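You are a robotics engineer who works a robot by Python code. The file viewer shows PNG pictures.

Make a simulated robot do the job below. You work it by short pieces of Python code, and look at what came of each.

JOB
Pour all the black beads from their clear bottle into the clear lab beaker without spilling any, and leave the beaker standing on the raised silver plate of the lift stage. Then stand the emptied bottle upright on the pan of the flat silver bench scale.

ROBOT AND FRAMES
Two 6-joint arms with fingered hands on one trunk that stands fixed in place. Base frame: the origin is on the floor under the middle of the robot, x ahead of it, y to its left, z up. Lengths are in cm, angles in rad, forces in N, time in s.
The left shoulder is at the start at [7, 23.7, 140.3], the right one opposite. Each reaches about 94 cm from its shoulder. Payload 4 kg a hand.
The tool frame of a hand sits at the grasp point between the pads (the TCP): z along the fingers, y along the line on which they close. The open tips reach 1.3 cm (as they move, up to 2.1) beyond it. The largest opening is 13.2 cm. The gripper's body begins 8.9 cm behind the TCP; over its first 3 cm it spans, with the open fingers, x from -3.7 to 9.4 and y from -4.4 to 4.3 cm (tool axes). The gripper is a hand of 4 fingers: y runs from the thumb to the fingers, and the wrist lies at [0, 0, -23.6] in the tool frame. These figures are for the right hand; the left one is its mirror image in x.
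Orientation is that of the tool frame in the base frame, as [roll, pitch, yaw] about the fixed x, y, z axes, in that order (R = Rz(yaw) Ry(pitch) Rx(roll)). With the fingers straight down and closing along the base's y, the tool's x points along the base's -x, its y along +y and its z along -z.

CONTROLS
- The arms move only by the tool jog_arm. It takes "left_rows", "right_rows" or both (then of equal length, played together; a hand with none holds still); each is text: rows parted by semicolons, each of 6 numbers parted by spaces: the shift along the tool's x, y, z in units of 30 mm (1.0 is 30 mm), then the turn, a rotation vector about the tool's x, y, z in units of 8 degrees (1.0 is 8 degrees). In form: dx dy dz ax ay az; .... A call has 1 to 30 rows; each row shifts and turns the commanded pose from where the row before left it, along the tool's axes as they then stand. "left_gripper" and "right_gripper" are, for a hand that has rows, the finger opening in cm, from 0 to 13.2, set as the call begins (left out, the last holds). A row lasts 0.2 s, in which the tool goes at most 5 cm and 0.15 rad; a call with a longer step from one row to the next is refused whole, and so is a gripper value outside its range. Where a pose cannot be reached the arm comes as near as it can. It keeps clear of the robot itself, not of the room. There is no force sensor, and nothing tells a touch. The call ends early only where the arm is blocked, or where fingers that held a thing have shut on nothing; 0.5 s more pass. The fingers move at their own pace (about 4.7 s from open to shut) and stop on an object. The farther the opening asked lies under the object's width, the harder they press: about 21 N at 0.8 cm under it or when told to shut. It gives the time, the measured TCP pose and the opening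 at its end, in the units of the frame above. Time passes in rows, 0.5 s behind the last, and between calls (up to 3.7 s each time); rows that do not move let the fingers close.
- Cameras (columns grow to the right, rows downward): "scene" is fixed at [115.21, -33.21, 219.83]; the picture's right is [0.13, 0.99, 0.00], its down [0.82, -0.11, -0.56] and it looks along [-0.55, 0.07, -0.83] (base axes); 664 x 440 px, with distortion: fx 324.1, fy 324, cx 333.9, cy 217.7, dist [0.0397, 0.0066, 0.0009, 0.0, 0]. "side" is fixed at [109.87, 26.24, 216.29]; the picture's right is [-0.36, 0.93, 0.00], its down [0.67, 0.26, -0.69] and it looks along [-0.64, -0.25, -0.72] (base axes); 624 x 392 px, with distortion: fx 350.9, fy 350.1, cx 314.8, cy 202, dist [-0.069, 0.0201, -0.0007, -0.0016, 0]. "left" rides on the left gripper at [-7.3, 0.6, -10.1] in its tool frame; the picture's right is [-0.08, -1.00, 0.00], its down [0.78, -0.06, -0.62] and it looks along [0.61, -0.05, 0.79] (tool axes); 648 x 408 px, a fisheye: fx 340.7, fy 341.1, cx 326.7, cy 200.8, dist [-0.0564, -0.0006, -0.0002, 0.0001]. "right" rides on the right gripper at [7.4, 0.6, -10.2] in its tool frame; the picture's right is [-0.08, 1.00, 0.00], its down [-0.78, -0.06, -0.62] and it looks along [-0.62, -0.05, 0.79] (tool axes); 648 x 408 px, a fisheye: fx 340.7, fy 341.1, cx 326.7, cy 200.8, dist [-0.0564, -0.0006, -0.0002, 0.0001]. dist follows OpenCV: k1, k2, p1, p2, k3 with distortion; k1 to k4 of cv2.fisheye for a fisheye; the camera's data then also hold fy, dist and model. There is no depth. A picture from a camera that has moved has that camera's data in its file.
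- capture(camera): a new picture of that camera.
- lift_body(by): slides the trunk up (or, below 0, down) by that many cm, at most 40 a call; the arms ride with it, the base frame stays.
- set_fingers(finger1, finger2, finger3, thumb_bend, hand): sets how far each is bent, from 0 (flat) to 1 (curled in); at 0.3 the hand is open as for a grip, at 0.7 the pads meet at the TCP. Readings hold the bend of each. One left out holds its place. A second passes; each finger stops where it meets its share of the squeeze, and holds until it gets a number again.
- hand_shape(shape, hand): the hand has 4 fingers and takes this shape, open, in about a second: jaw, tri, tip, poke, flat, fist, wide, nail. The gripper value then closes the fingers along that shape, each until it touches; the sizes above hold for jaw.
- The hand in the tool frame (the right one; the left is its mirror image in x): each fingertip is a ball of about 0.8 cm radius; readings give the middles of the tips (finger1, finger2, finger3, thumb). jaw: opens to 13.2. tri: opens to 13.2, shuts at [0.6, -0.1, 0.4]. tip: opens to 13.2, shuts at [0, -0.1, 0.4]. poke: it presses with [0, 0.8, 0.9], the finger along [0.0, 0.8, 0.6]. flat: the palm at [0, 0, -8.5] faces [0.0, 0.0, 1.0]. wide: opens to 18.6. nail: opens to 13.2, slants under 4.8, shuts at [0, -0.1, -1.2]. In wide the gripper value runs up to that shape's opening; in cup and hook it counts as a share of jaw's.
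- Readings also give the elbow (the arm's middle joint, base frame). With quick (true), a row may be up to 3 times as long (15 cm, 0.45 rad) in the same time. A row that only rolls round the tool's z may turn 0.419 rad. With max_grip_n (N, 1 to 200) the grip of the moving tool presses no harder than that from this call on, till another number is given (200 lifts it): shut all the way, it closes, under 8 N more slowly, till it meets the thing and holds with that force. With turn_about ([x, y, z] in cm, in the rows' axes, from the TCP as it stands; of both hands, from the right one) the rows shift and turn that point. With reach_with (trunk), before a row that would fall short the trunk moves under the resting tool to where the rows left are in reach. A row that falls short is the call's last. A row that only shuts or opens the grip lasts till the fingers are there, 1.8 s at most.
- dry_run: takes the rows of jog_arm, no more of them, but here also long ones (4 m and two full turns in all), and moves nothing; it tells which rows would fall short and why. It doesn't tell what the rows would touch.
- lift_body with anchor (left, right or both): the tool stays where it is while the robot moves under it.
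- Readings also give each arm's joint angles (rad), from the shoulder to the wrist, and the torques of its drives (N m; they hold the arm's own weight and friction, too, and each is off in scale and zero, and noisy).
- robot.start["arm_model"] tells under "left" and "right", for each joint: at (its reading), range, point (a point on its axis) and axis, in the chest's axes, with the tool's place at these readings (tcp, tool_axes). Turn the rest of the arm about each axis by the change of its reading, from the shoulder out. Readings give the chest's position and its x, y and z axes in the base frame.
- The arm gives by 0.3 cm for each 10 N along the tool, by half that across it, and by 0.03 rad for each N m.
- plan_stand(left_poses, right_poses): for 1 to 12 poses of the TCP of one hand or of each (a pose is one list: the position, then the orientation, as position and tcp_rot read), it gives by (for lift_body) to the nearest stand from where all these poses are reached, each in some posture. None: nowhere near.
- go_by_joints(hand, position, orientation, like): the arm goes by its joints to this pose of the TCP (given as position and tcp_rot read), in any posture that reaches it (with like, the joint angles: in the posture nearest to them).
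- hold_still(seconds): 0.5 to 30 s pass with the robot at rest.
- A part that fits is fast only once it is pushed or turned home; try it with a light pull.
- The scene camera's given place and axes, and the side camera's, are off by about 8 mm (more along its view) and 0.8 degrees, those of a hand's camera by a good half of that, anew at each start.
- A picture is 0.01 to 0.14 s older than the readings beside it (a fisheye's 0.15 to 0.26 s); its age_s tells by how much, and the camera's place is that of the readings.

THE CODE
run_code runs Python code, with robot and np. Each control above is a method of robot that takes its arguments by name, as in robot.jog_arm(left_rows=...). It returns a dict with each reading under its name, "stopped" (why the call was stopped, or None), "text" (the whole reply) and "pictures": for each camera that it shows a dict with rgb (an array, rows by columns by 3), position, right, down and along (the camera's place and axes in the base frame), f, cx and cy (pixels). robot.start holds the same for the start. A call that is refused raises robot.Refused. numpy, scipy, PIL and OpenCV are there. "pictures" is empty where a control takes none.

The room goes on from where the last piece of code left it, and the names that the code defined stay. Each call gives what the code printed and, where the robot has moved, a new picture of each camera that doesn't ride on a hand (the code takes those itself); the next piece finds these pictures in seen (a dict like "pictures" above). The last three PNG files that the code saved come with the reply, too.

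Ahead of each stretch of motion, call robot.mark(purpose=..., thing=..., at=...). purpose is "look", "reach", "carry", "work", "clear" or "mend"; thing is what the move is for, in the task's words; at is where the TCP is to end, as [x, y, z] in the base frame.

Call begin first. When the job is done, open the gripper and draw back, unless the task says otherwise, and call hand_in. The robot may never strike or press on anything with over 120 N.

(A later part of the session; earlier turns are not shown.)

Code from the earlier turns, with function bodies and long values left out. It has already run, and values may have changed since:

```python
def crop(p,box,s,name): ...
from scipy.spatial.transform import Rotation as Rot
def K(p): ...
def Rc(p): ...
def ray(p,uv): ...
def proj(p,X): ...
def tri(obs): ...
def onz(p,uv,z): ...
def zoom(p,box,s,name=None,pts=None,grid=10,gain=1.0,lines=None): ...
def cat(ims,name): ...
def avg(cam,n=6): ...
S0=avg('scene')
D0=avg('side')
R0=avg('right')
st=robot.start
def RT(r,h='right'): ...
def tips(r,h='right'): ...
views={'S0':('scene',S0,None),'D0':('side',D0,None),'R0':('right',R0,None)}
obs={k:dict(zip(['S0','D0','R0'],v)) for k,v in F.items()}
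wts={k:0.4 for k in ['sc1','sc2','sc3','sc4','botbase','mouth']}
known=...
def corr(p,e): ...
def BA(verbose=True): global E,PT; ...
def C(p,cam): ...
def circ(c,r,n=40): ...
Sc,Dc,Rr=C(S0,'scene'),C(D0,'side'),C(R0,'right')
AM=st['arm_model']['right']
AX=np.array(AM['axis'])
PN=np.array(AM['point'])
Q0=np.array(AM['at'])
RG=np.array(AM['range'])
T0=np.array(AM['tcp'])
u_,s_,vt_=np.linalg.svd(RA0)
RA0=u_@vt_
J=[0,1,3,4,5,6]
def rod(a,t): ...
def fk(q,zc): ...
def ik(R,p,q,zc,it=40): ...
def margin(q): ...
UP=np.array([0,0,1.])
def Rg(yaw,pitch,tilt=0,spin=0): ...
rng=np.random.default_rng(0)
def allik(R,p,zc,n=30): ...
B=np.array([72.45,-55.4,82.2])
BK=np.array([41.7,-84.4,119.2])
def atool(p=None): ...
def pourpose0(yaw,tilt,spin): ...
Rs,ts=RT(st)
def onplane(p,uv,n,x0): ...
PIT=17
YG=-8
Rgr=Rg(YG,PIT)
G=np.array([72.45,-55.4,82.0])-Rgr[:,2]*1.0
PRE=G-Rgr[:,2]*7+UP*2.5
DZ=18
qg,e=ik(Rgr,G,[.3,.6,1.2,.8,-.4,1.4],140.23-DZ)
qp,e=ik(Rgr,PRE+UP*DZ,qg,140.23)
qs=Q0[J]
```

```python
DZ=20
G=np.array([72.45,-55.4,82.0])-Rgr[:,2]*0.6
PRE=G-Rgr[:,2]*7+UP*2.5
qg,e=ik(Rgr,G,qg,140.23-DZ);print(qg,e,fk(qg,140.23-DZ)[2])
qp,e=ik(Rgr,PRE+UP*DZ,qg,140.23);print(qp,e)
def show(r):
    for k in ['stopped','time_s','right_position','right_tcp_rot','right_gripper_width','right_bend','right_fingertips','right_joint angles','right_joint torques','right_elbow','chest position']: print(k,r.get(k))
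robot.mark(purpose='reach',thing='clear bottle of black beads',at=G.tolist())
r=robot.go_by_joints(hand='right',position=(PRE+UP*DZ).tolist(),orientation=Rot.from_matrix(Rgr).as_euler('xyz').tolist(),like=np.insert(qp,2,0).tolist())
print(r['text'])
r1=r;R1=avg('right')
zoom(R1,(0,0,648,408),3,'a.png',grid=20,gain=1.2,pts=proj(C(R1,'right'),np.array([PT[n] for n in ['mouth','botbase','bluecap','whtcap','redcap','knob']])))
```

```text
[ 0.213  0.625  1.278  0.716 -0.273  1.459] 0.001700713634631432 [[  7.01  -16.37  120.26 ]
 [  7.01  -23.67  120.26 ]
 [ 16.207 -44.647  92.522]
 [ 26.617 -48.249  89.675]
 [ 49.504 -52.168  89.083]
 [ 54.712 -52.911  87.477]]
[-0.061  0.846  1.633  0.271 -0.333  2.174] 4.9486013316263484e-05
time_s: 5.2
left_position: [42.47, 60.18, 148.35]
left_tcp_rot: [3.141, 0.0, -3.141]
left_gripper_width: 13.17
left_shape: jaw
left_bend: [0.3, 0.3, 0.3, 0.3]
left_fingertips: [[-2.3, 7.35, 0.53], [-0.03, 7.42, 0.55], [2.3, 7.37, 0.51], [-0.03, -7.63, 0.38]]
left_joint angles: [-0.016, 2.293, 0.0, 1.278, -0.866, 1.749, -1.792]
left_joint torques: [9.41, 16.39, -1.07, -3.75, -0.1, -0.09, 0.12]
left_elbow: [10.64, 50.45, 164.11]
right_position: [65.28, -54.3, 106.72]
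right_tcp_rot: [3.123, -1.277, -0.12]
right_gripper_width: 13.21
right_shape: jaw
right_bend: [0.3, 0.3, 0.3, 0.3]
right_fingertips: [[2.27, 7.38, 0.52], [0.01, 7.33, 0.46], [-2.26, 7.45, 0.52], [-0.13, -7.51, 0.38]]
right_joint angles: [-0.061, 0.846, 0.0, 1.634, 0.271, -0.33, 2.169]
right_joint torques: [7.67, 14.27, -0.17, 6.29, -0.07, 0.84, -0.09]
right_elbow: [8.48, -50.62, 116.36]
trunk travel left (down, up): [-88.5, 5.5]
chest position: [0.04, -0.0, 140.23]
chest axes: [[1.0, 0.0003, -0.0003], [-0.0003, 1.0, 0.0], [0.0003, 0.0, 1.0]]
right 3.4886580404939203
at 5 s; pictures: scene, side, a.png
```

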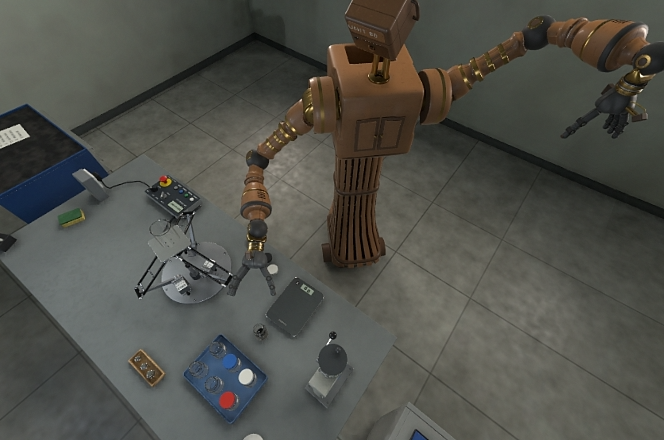

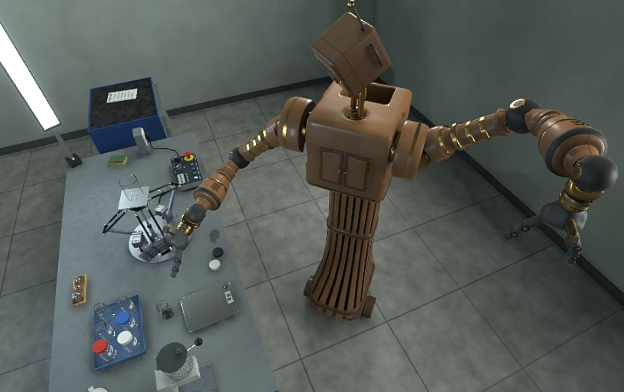

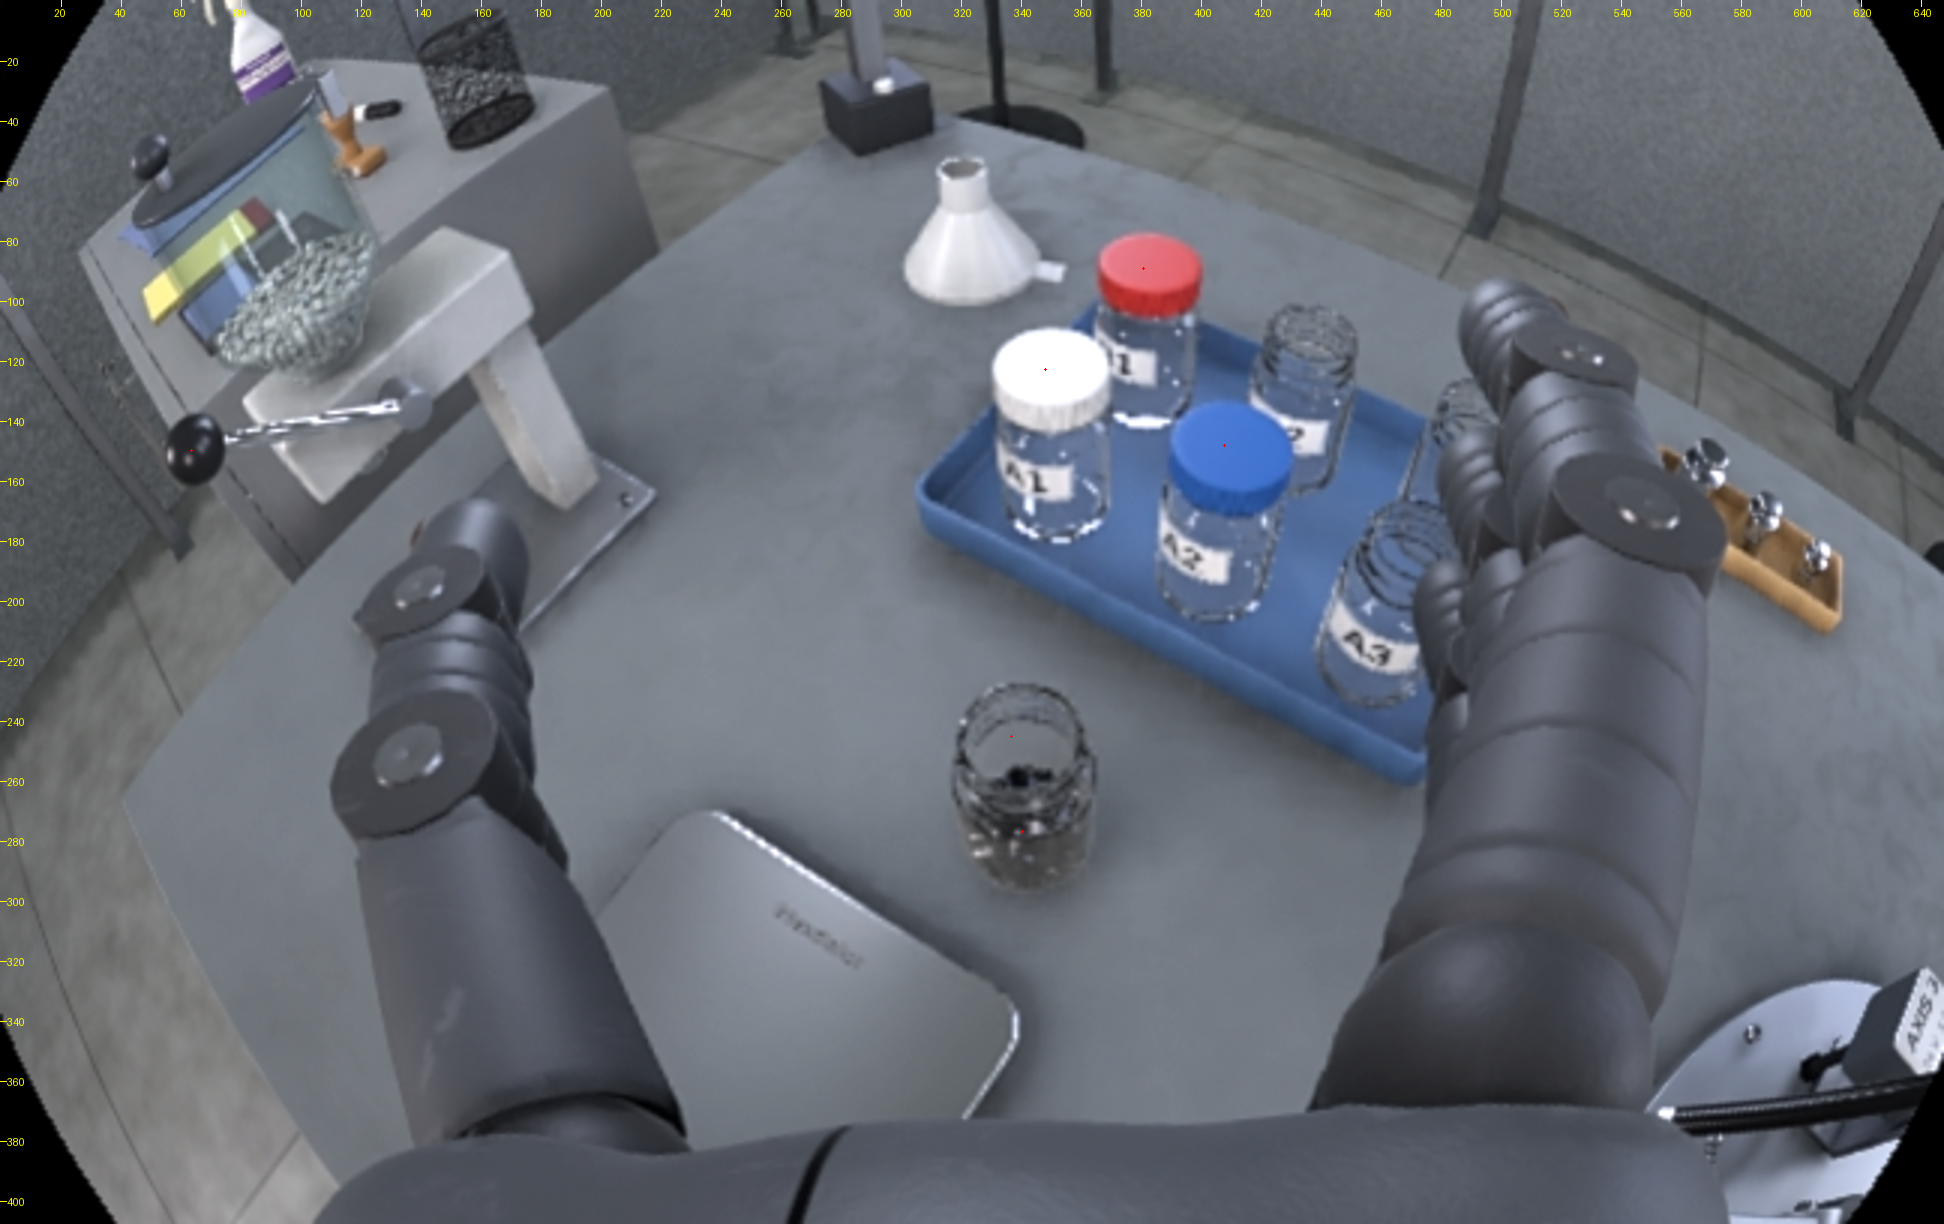

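```python
R1=avg('right');S1=avg('scene');D1=avg('side')
r=robot.lift_body(by=-DZ); show(r); r2=r
robot.capture(camera='right')
R2=avg('right');S2=avg('scene');D2=avg('side')
zoom(R2,(0,0,648,408),3,'a.png',grid=20,gain=1.2,pts=proj(C(R2,'right'),np.array([PT[n] for n in ['mouth','botbase','bluecap','whtcap','redcap','knob']])))
cat([zoom(R1,(300,215,385,305),10,gain=1.3),zoom(R1,(320,70,440,180),8)],'b.png')
T2=tips(r2)
cat([zoom(S2,(215,270,310,350),9,gain=1.4,pts=proj(Sc,T2)),zoom(D2,(140,250,230,330),9,gain=1.3,pts=proj(Dc,T2))],'c.png')
```

```text
right 1.1267493916662323
scene 1.0831603365554305
side 1.143802848615979
stopped None
time_s 8.2
right_position [65.24, -54.47, 86.97]
right_tcp_rot [-3.133, -1.276, -0.147]
right_gripper_width 13.21
right_bend [0.3, 0.3, 0.3, 0.3]
right_fingertips [[2.27, 7.38, 0.52], [0.01, 7.33, 0.46], [-2.26, 7.45, 0.52], [-0.13, -7.51, 0.38]]
right_joint angles [-0.063, 0.848, 0.0, 1.635, 0.26, -0.333, 2.19]
right_joint torques [7.67, 13.43, -0.34, 5.54, -0.02, 0.86, -0.13]
right_elbow [8.83, -50.45, 96.48]
chest position [-0.05, 0.11, 120.29]
right 2.596685597133836
scene 1.0840579061390219
side 1.1457240859223943
at 8 s; pictures: scene, side, a.png, b.png, c.png
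```

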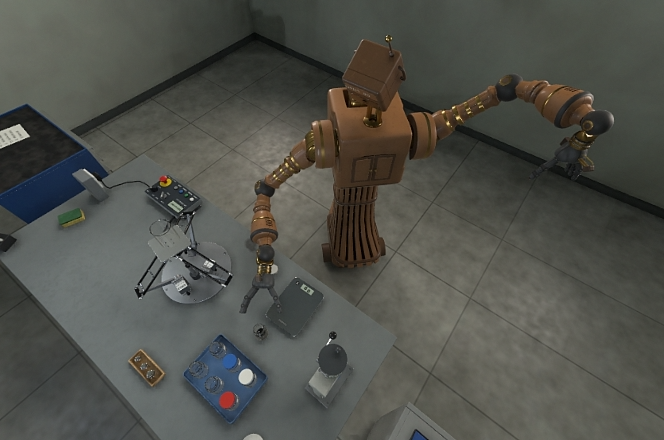

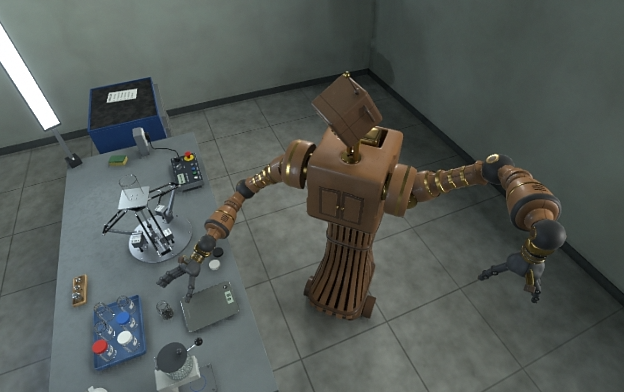

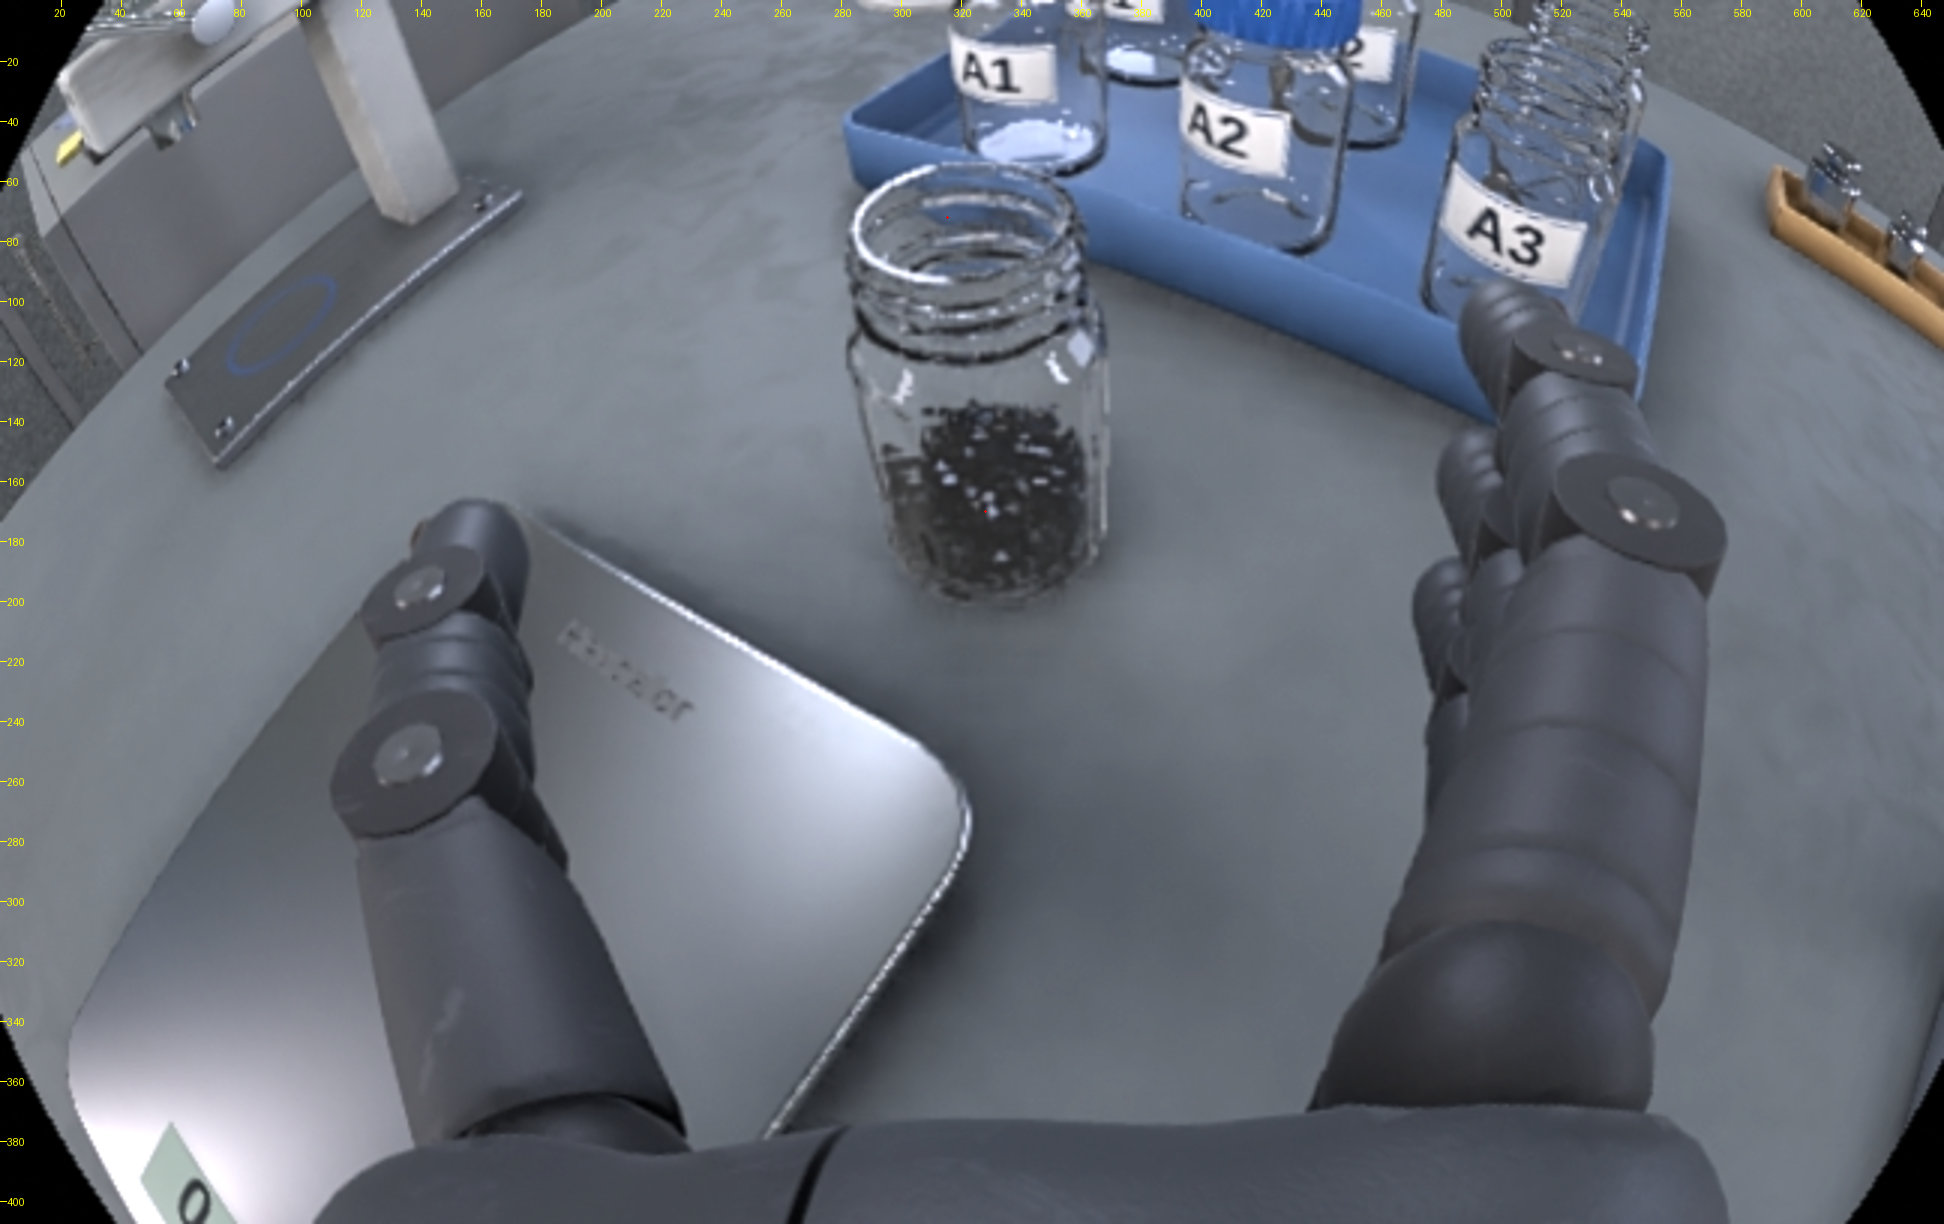

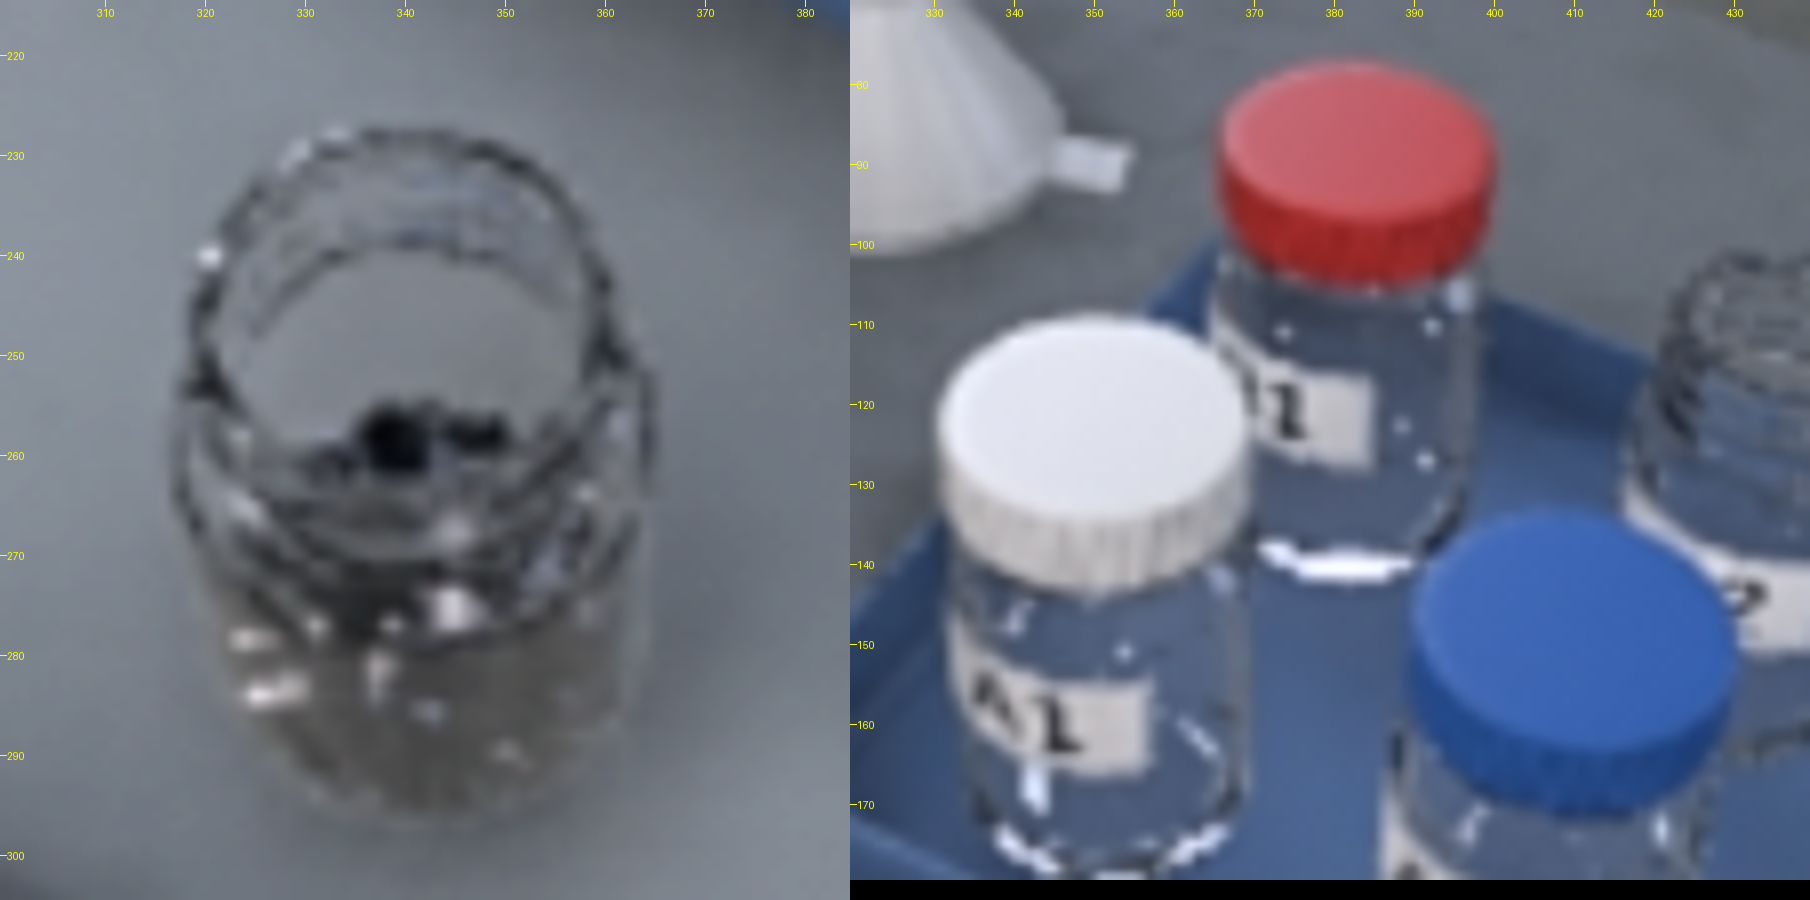

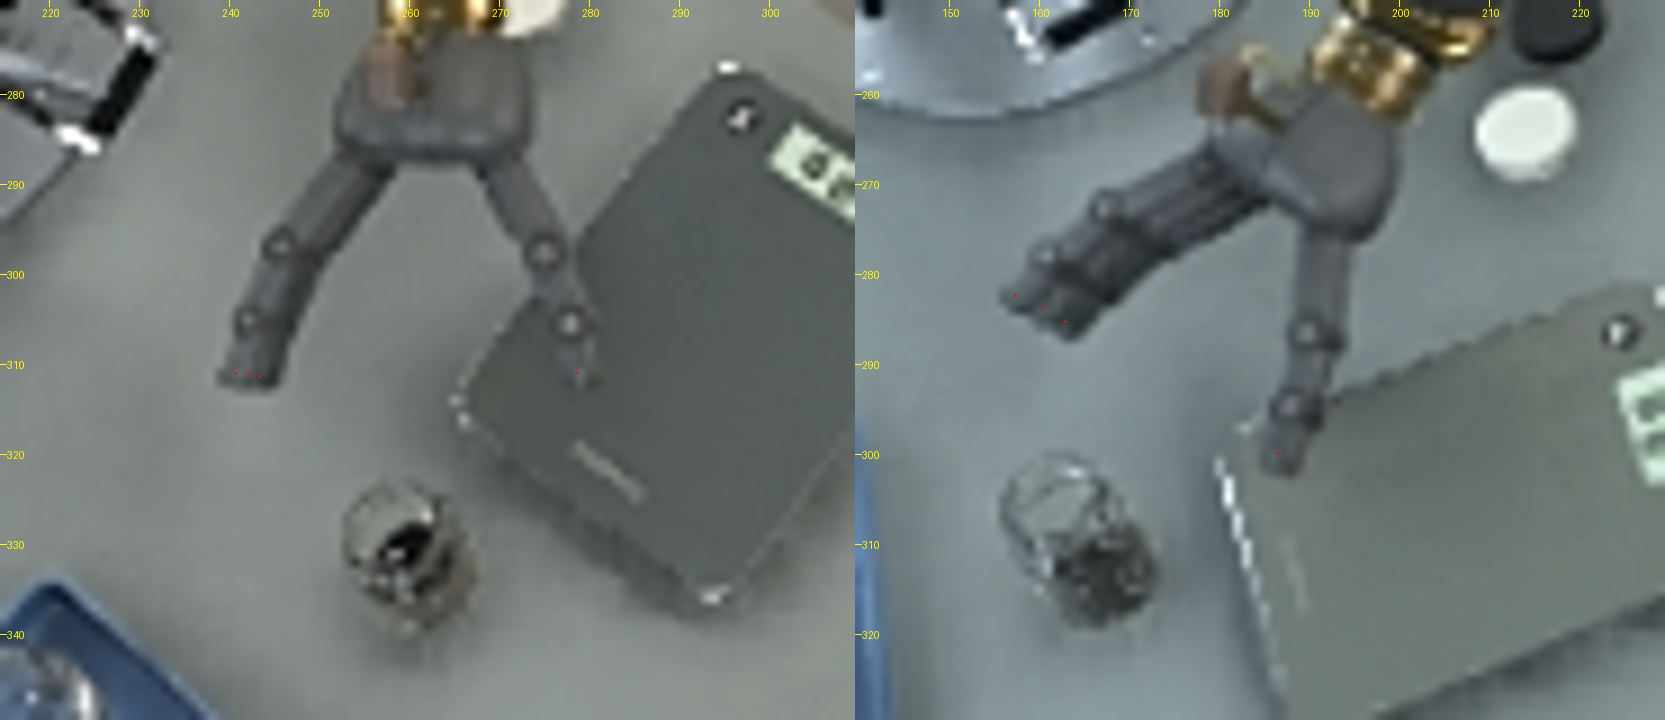

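```python
R2=avg('right')
views.update({'R1':('right',R1,None),'R2':('right',R2,None)})
obs['mouth'].update({'R1':(339.6,245.5),'R2':(319.8,72.3)});wts['mouth']=.6
obs['redcap']['R1']=(382.7,86.8);obs['whtcap']['R1']=(349.8,121.3);obs['bluecap']['R1']=(409.8,147.5);obs['knob']['R1']=(64.5,149.3)
known+= [('S0',T2[3],(278.8,310.6),1),('S0',T2[0],(240.4,310.8),1),('D0',T2[3],(186.6,300.2),1),('D0',T2[0],(157.4,282.2),1)]
BA(False)
for n in ['mouth','botbase','beakrim','h1','btn','lcd','tcorner','whtcap']: print(n,PT[n],[(v,np.round(proj(C(views[v][1],views[v][0]),PT[n])[0]-uv,1).tolist()) for v,uv in obs[n].items()])
Sc,Dc,Rr=C(S0,'scene'),C(D0,'side'),C(R0,'right')
m=PT['mouth']
bt=np.r_[circ(m,2.05),circ([*m[:2],78.1],2.45),circ([*m[:2],84.2],2.5)]
cat([zoom(R2,(265,40,385,215),6,gain=1.3,pts=proj(C(R2,'right'),bt)),zoom(R1,(300,215,385,305),10,gain=1.3,pts=proj(C(R1,'right'),bt))],'a.png')
zoom(R2,(265,40,385,215),7,'b.png',gain=1.6)
```

```text
right 2.408419853441378
[[ 0.294 -1.186  1.522]
 [ 0.071 -0.053 -1.105]
 [ 0.119  0.522 -0.531]] [[ 0.695  0.923 -0.105]
 [-0.256 -0.227 -0.289]
 [-0.099  0.126  0.362]] 24.474163341756846
mouth [ 72.411 -55.559  86.757] [('S0', [0.0, -0.0]), ('D0', [-0.2, -0.4]), ('R0', [0.1, -0.6]), ('R1', [-0.2, -0.3]), ('R2', [0.1, 0.0])]
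botbase [ 72.525 -55.608  78.418] [('S0', [-0.1, 0.0]), ('D0', [0.2, -0.0]), ('R0', [-0.0, 0.1])]
beakrim [ 41.664 -84.447 119.182] [('S0', [0.4, 0.4]), ('D0', [0.2, 0.1]), ('R0', [-0.4, 0.0])]
h1 [ 40.956 -84.366 110.053] [('S0', [-0.1, -0.1]), ('D0', [-0.1, -0.0]), ('R0', [0.1, -0.0])]
btn [ 52.258 -39.3    79.757] [('S0', [-0.1, 0.1]), ('D0', [0.1, -0.1]), ('R0', [0.0, 0.0])]
lcd [ 55.926 -35.162  79.556] [('S0', [-0.2, 0.2]), ('D0', [-0.0, -0.2]), ('R0', [0.1, -0.0])]
tcorner [81.345  0.549 77.499] [('S0', [0.0, -0.0]), ('R0', [-0.0, 0.0])]
whtcap [ 89.125 -60.137  87.438] [('S0', [-0.2, -0.2]), ('D0', [0.0, 0.2]), ('R0', [0.0, 0.2]), ('R1', [-0.0, 0.1])]
at 8 s; pictures: a.png, b.png
```

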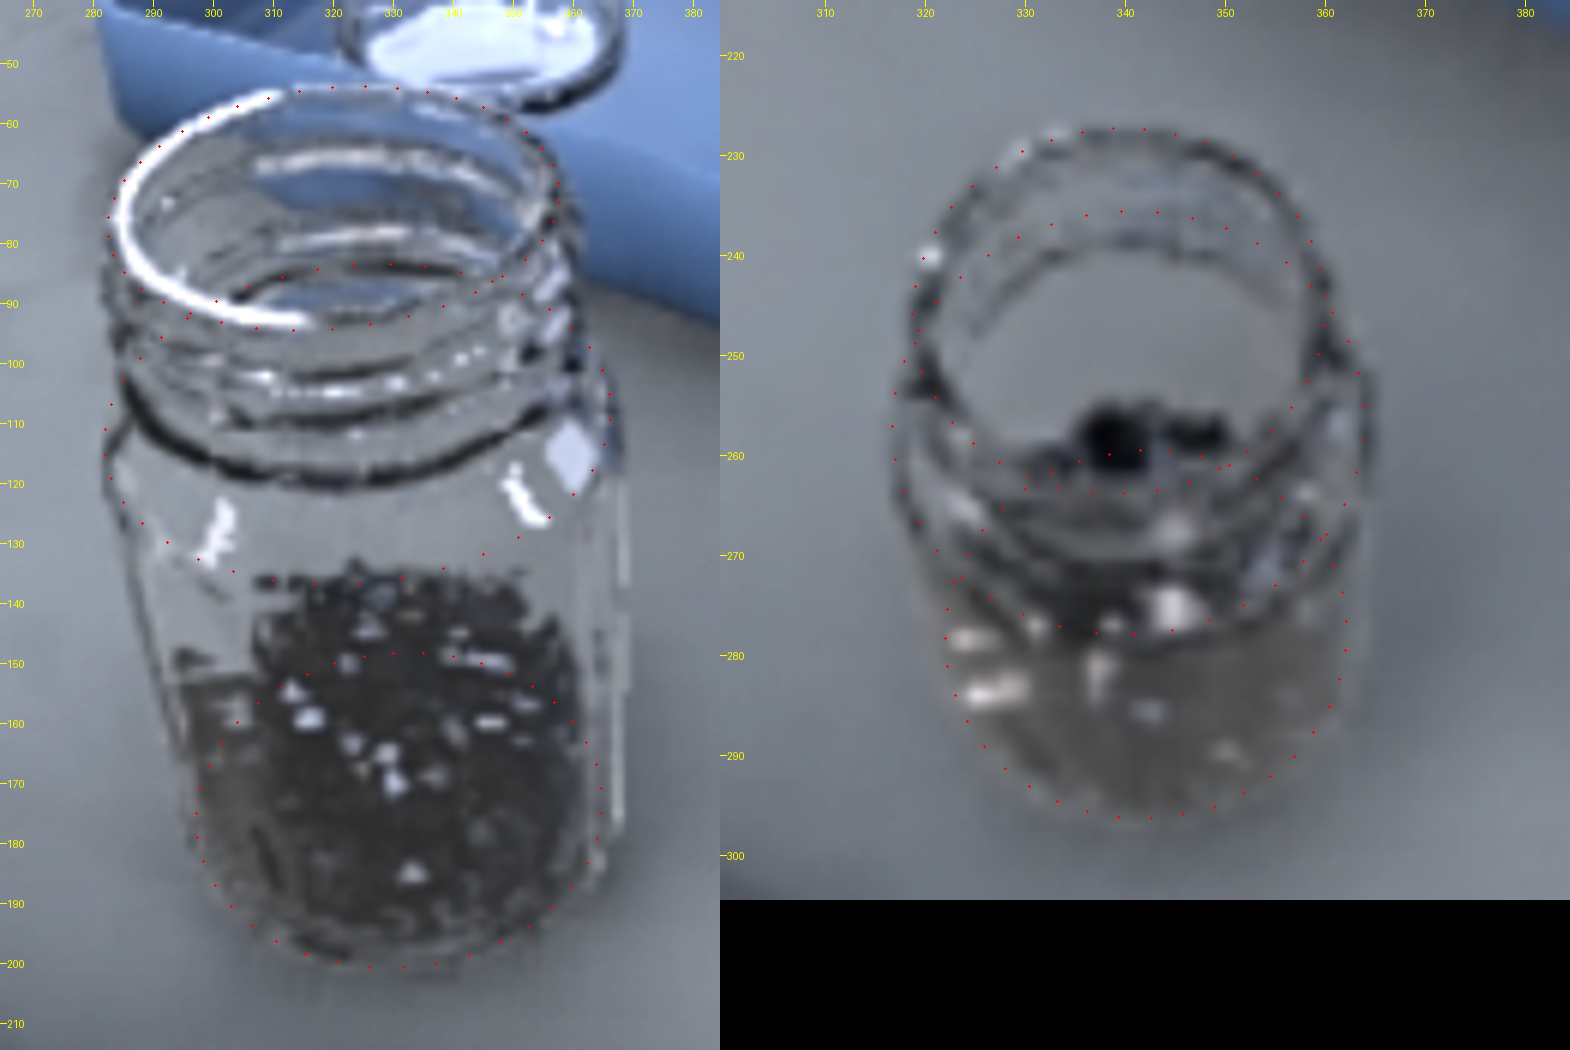

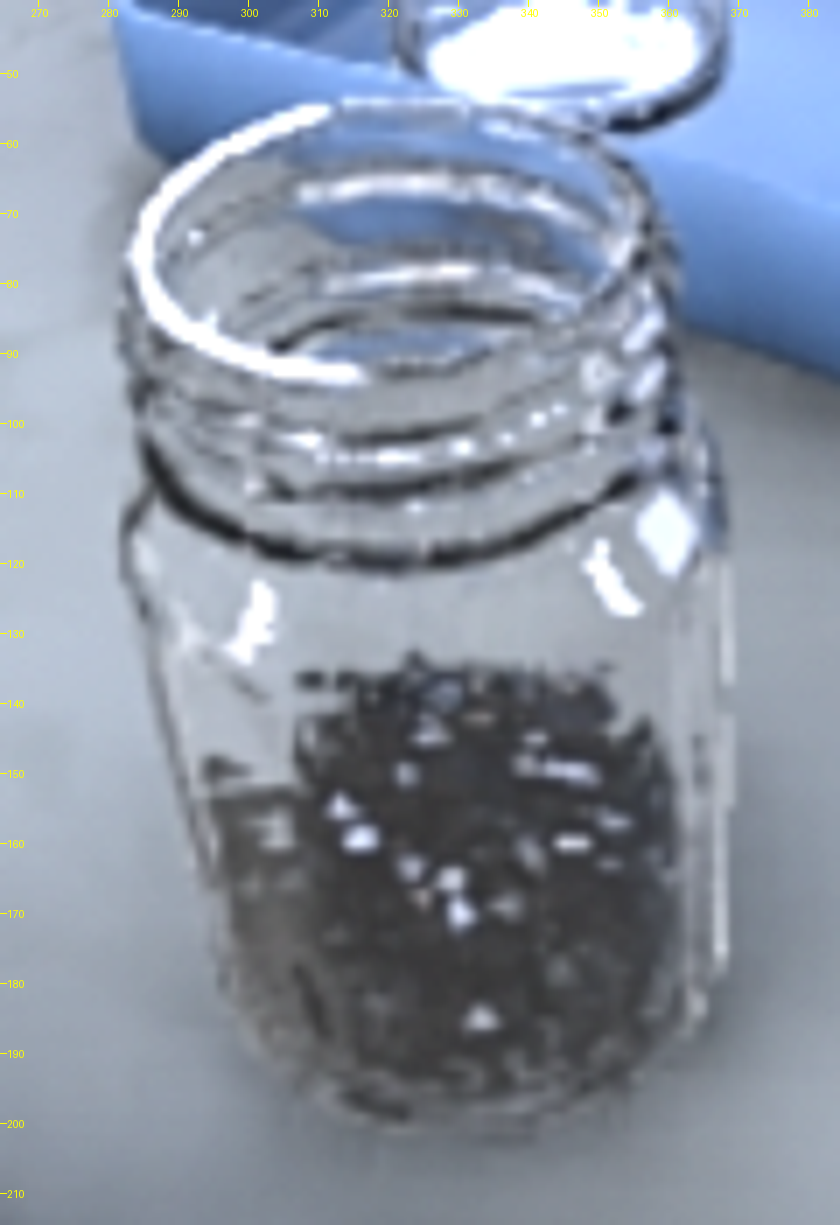

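```python
from scipy.spatial.transform import Slerp
CUR=[Rgr.copy(),PRE.copy()]
def rows(poses,cur=None):
    R,p=cur or CUR;out=[]
    for R2_,p2 in poses:
        d=R.T@(p2-p);w=Rot.from_matrix(R.T@R2_).as_rotvec()
        assert np.linalg.norm(d)<4.95 and np.linalg.norm(w)<.149,(d,w)
        out.append(' '.join(f'{v:.5f}' for v in np.r_[d/3,np.degrees(w)/8]));R,p=R2_,p2
    return '; '.join(out)
def ease(n):
    s=np.arange(1,n+1)/n;return s*s*(3-2*s)
def line(R2_,p2,n,cur=None):
    R,p=cur or CUR;sl=Slerp([0,1],Rot.from_matrix([R,R2_]));return [(sl(min(s,1)).as_matrix(),p+(p2-p)*s) for s in ease(n)]
def go(poses,**kw):
    global CUR,r
    r=robot.jog_arm(right_rows=rows(poses),**kw);CUR=list(poses[-1]);show(r)
    Rm,pm=RT(r);print('err',pm-CUR[1],np.degrees(Rot.from_matrix(Rm@CUR[0].T).as_rotvec()))
    return r
PIT=18;Rgr=Rg(YG,PIT)
BOT=np.array([72.43,-55.55,81.85]);G=BOT-Rgr[:,2]*0.6
ps=line(Rgr,G,9)
print(robot.dry_run(right_rows=rows(ps))['text'])
robot.mark(purpose='reach',thing='clear bottle of black beads',at=G.tolist())
r3=go(ps,right_gripper=7.2)
avg('right',3);R3=avg('right');S3=avg('scene');D3=avg('side')
zoom(R3,(120,0,560,408),3,'a.png',grid=20,gain=1.2,pts=np.r_[proj(C(R3,'right'),bt),proj(C(R3,'right'),tips(r3))])
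cat([zoom(S3,(225,285,300,355),10,gain=1.4),zoom(D3,(140,265,215,335),10,gain=1.3)],'c.png')
```

```text
every row is in reach
right fingertips at the last pose, as now bent (base frame): [[72.0, -63.0, 84.1], [71.3, -62.9, 81.9], [70.6, -62.8, 79.7], [73.3, -48.1, 81.9]]
stopped None
time_s 10.4
right_position [71.96, -55.38, 82.16]
right_tcp_rot [-3.134, -1.258, -0.146]
right_gripper_width 7.18
right_bend [0.49, 0.49, 0.49, 0.48]
right_fingertips [[2.34, 4.24, 0.54], [0.04, 4.28, 0.45], [-2.33, 4.27, 0.53], [-0.03, -4.6, 0.38]]
right_joint angles [0.218, 0.628, 0.0, 1.278, 0.714, -0.291, 1.466]
right_joint torques [10.61, 11.92, -0.62, 7.7, 0.05, 0.94, -0.02]
right_elbow [16.26, -44.91, 92.56]
chest position [0.0, 0.09, 120.28]
err [0.095 0.091 0.125] [ 0.122 -0.096  0.049]
right 1.3293133503137071
right 1.8735634325877255
scene 1.0825850821513212
side 1.1453902192218066
at 10 s; pictures: scene, side, a.png, c.png
```

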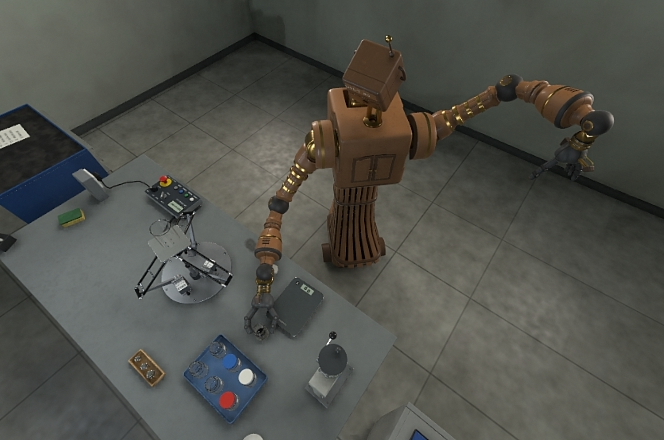

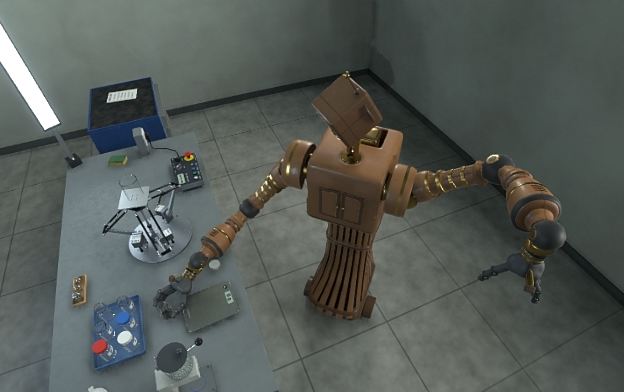

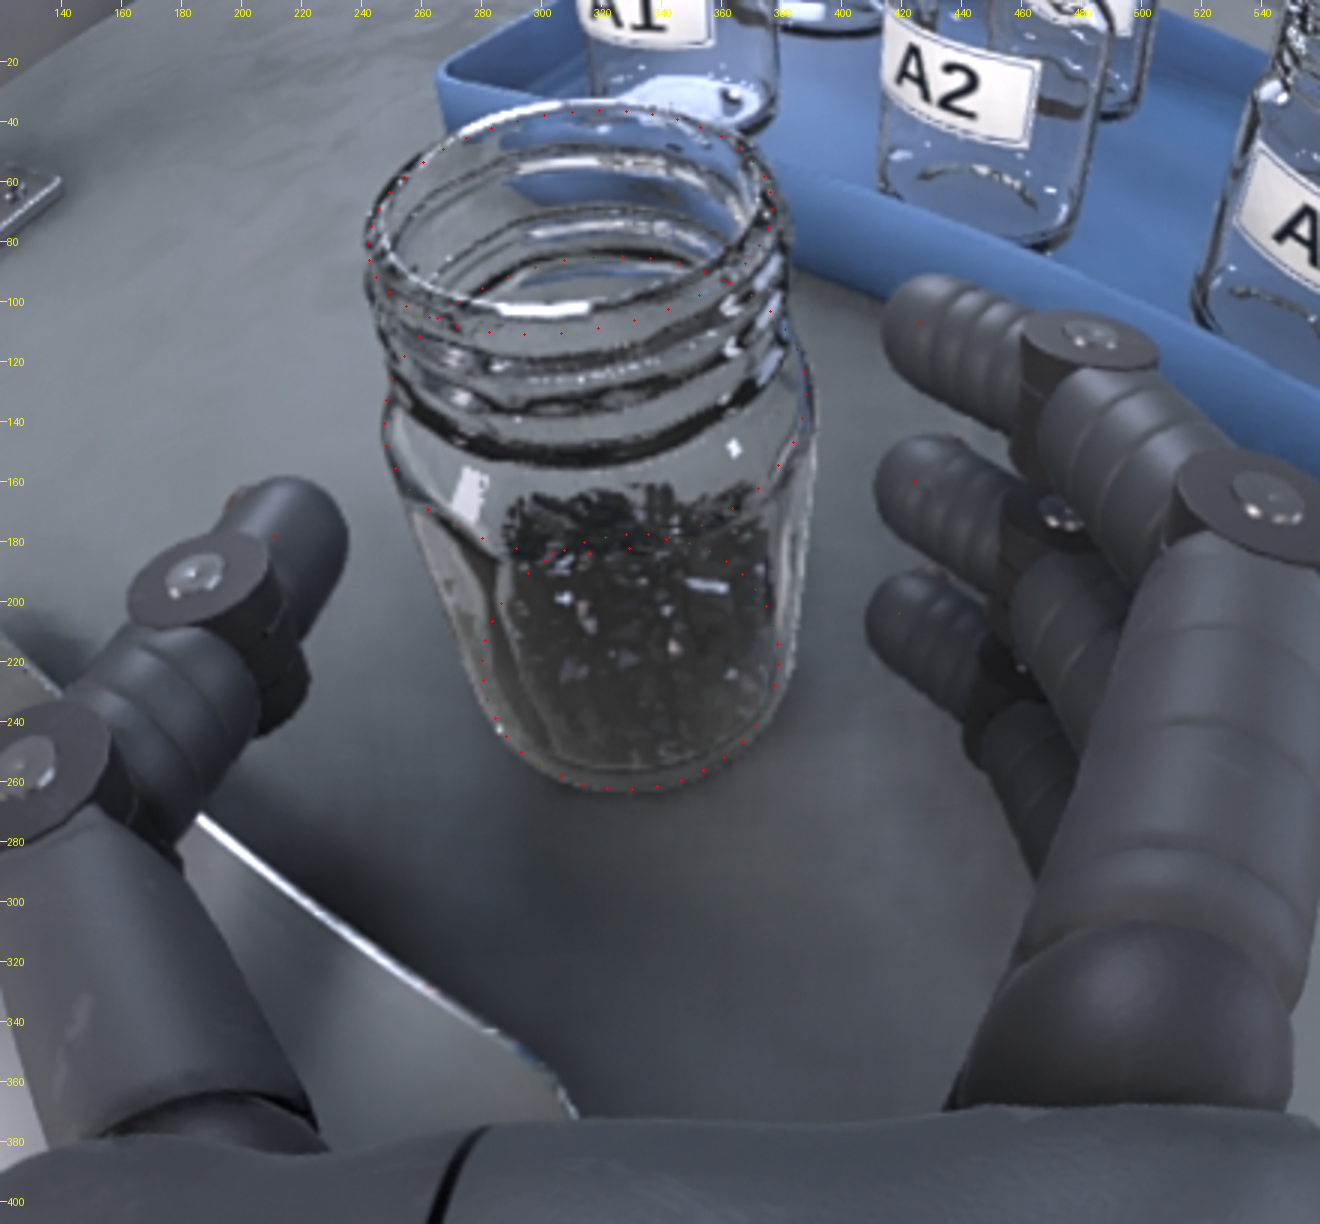

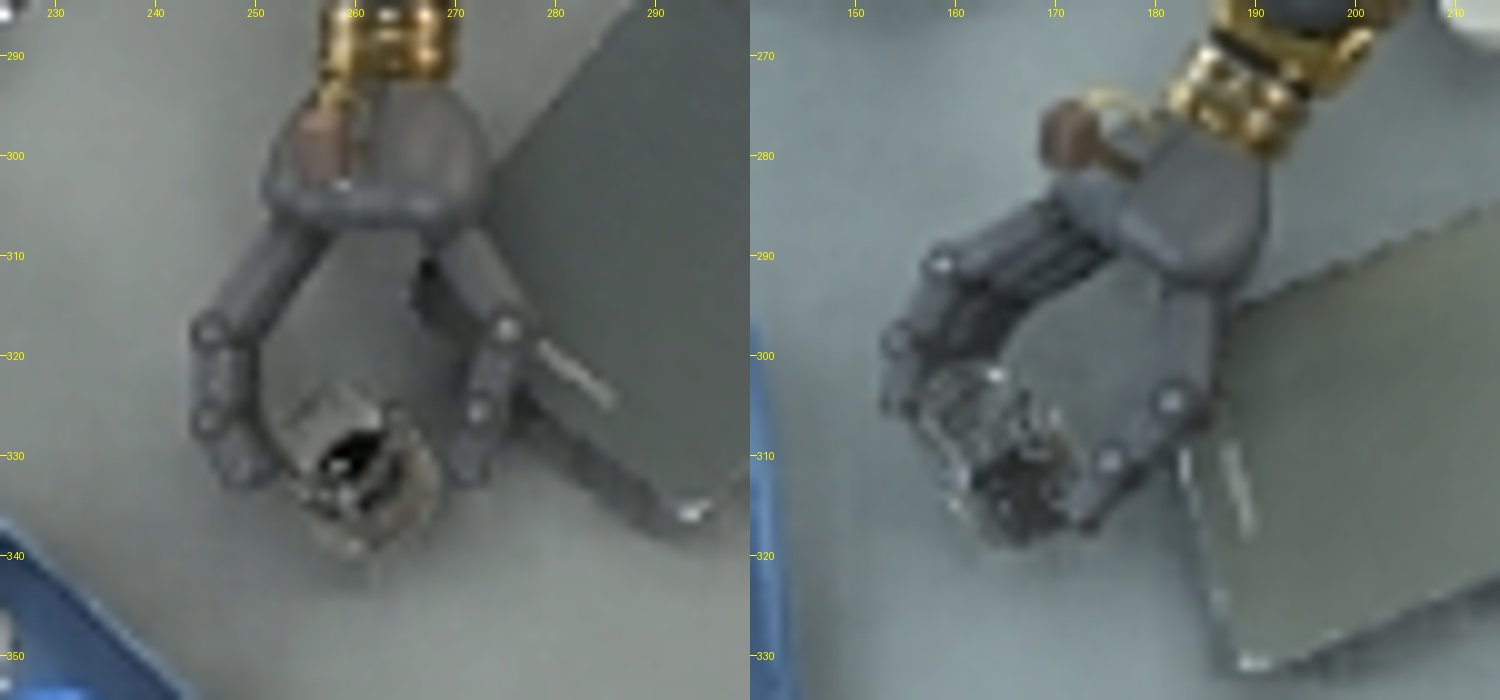

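```python
h=np.array([np.cos(np.radians(YG)),np.sin(np.radians(YG)),0])
G2=G+h*0.3-UP*0.05
robot.mark(purpose='reach',thing='clear bottle of black beads',at=G2.tolist())
r4=go([(Rgr,G2)]*6,right_gripper=0,max_grip_n=16)
avg('right',3);R4=avg('right');S4=avg('scene');D4=avg('side')
zoom(R4,(120,0,560,408),3,'a.png',grid=20,gain=1.2,pts=np.r_[proj(C(R4,'right'),bt),proj(C(R4,'right'),tips(r4))])
cat([zoom(S4,(225,285,300,355),10,gain=1.4),zoom(D4,(140,265,215,335),10,gain=1.3)],'c.png')
```

```text
stopped None
time_s 12.1
right_position [72.31, -55.22, 82.21]
right_tcp_rot [-3.135, -1.258, -0.148]
right_gripper_width 4.58
right_bend [0.57, 0.56, 0.56, 0.55]
right_fingertips [[2.31, 2.88, 0.54], [-0.02, 3.1, 0.52], [-2.28, 3.15, 0.51], [0.02, -3.29, 0.26]]
right_joint angles [0.23, 0.623, 0.0, 1.269, 0.716, -0.295, 1.456]
right_joint torques [11.99, 11.24, -0.31, 7.5, 0.01, 1.0, -0.02]
right_elbow [16.52, -44.6, 92.7]
chest position [0.11, 0.07, 120.43]
err [0.148 0.292 0.225] [ 0.104 -0.094 -0.12 ]
right 2.5252344304512975
right 1.7746068555290384
scene 1.0816814090333002
side 1.14063260296361
at 12 s; pictures: scene, side, a.png, c.png
```

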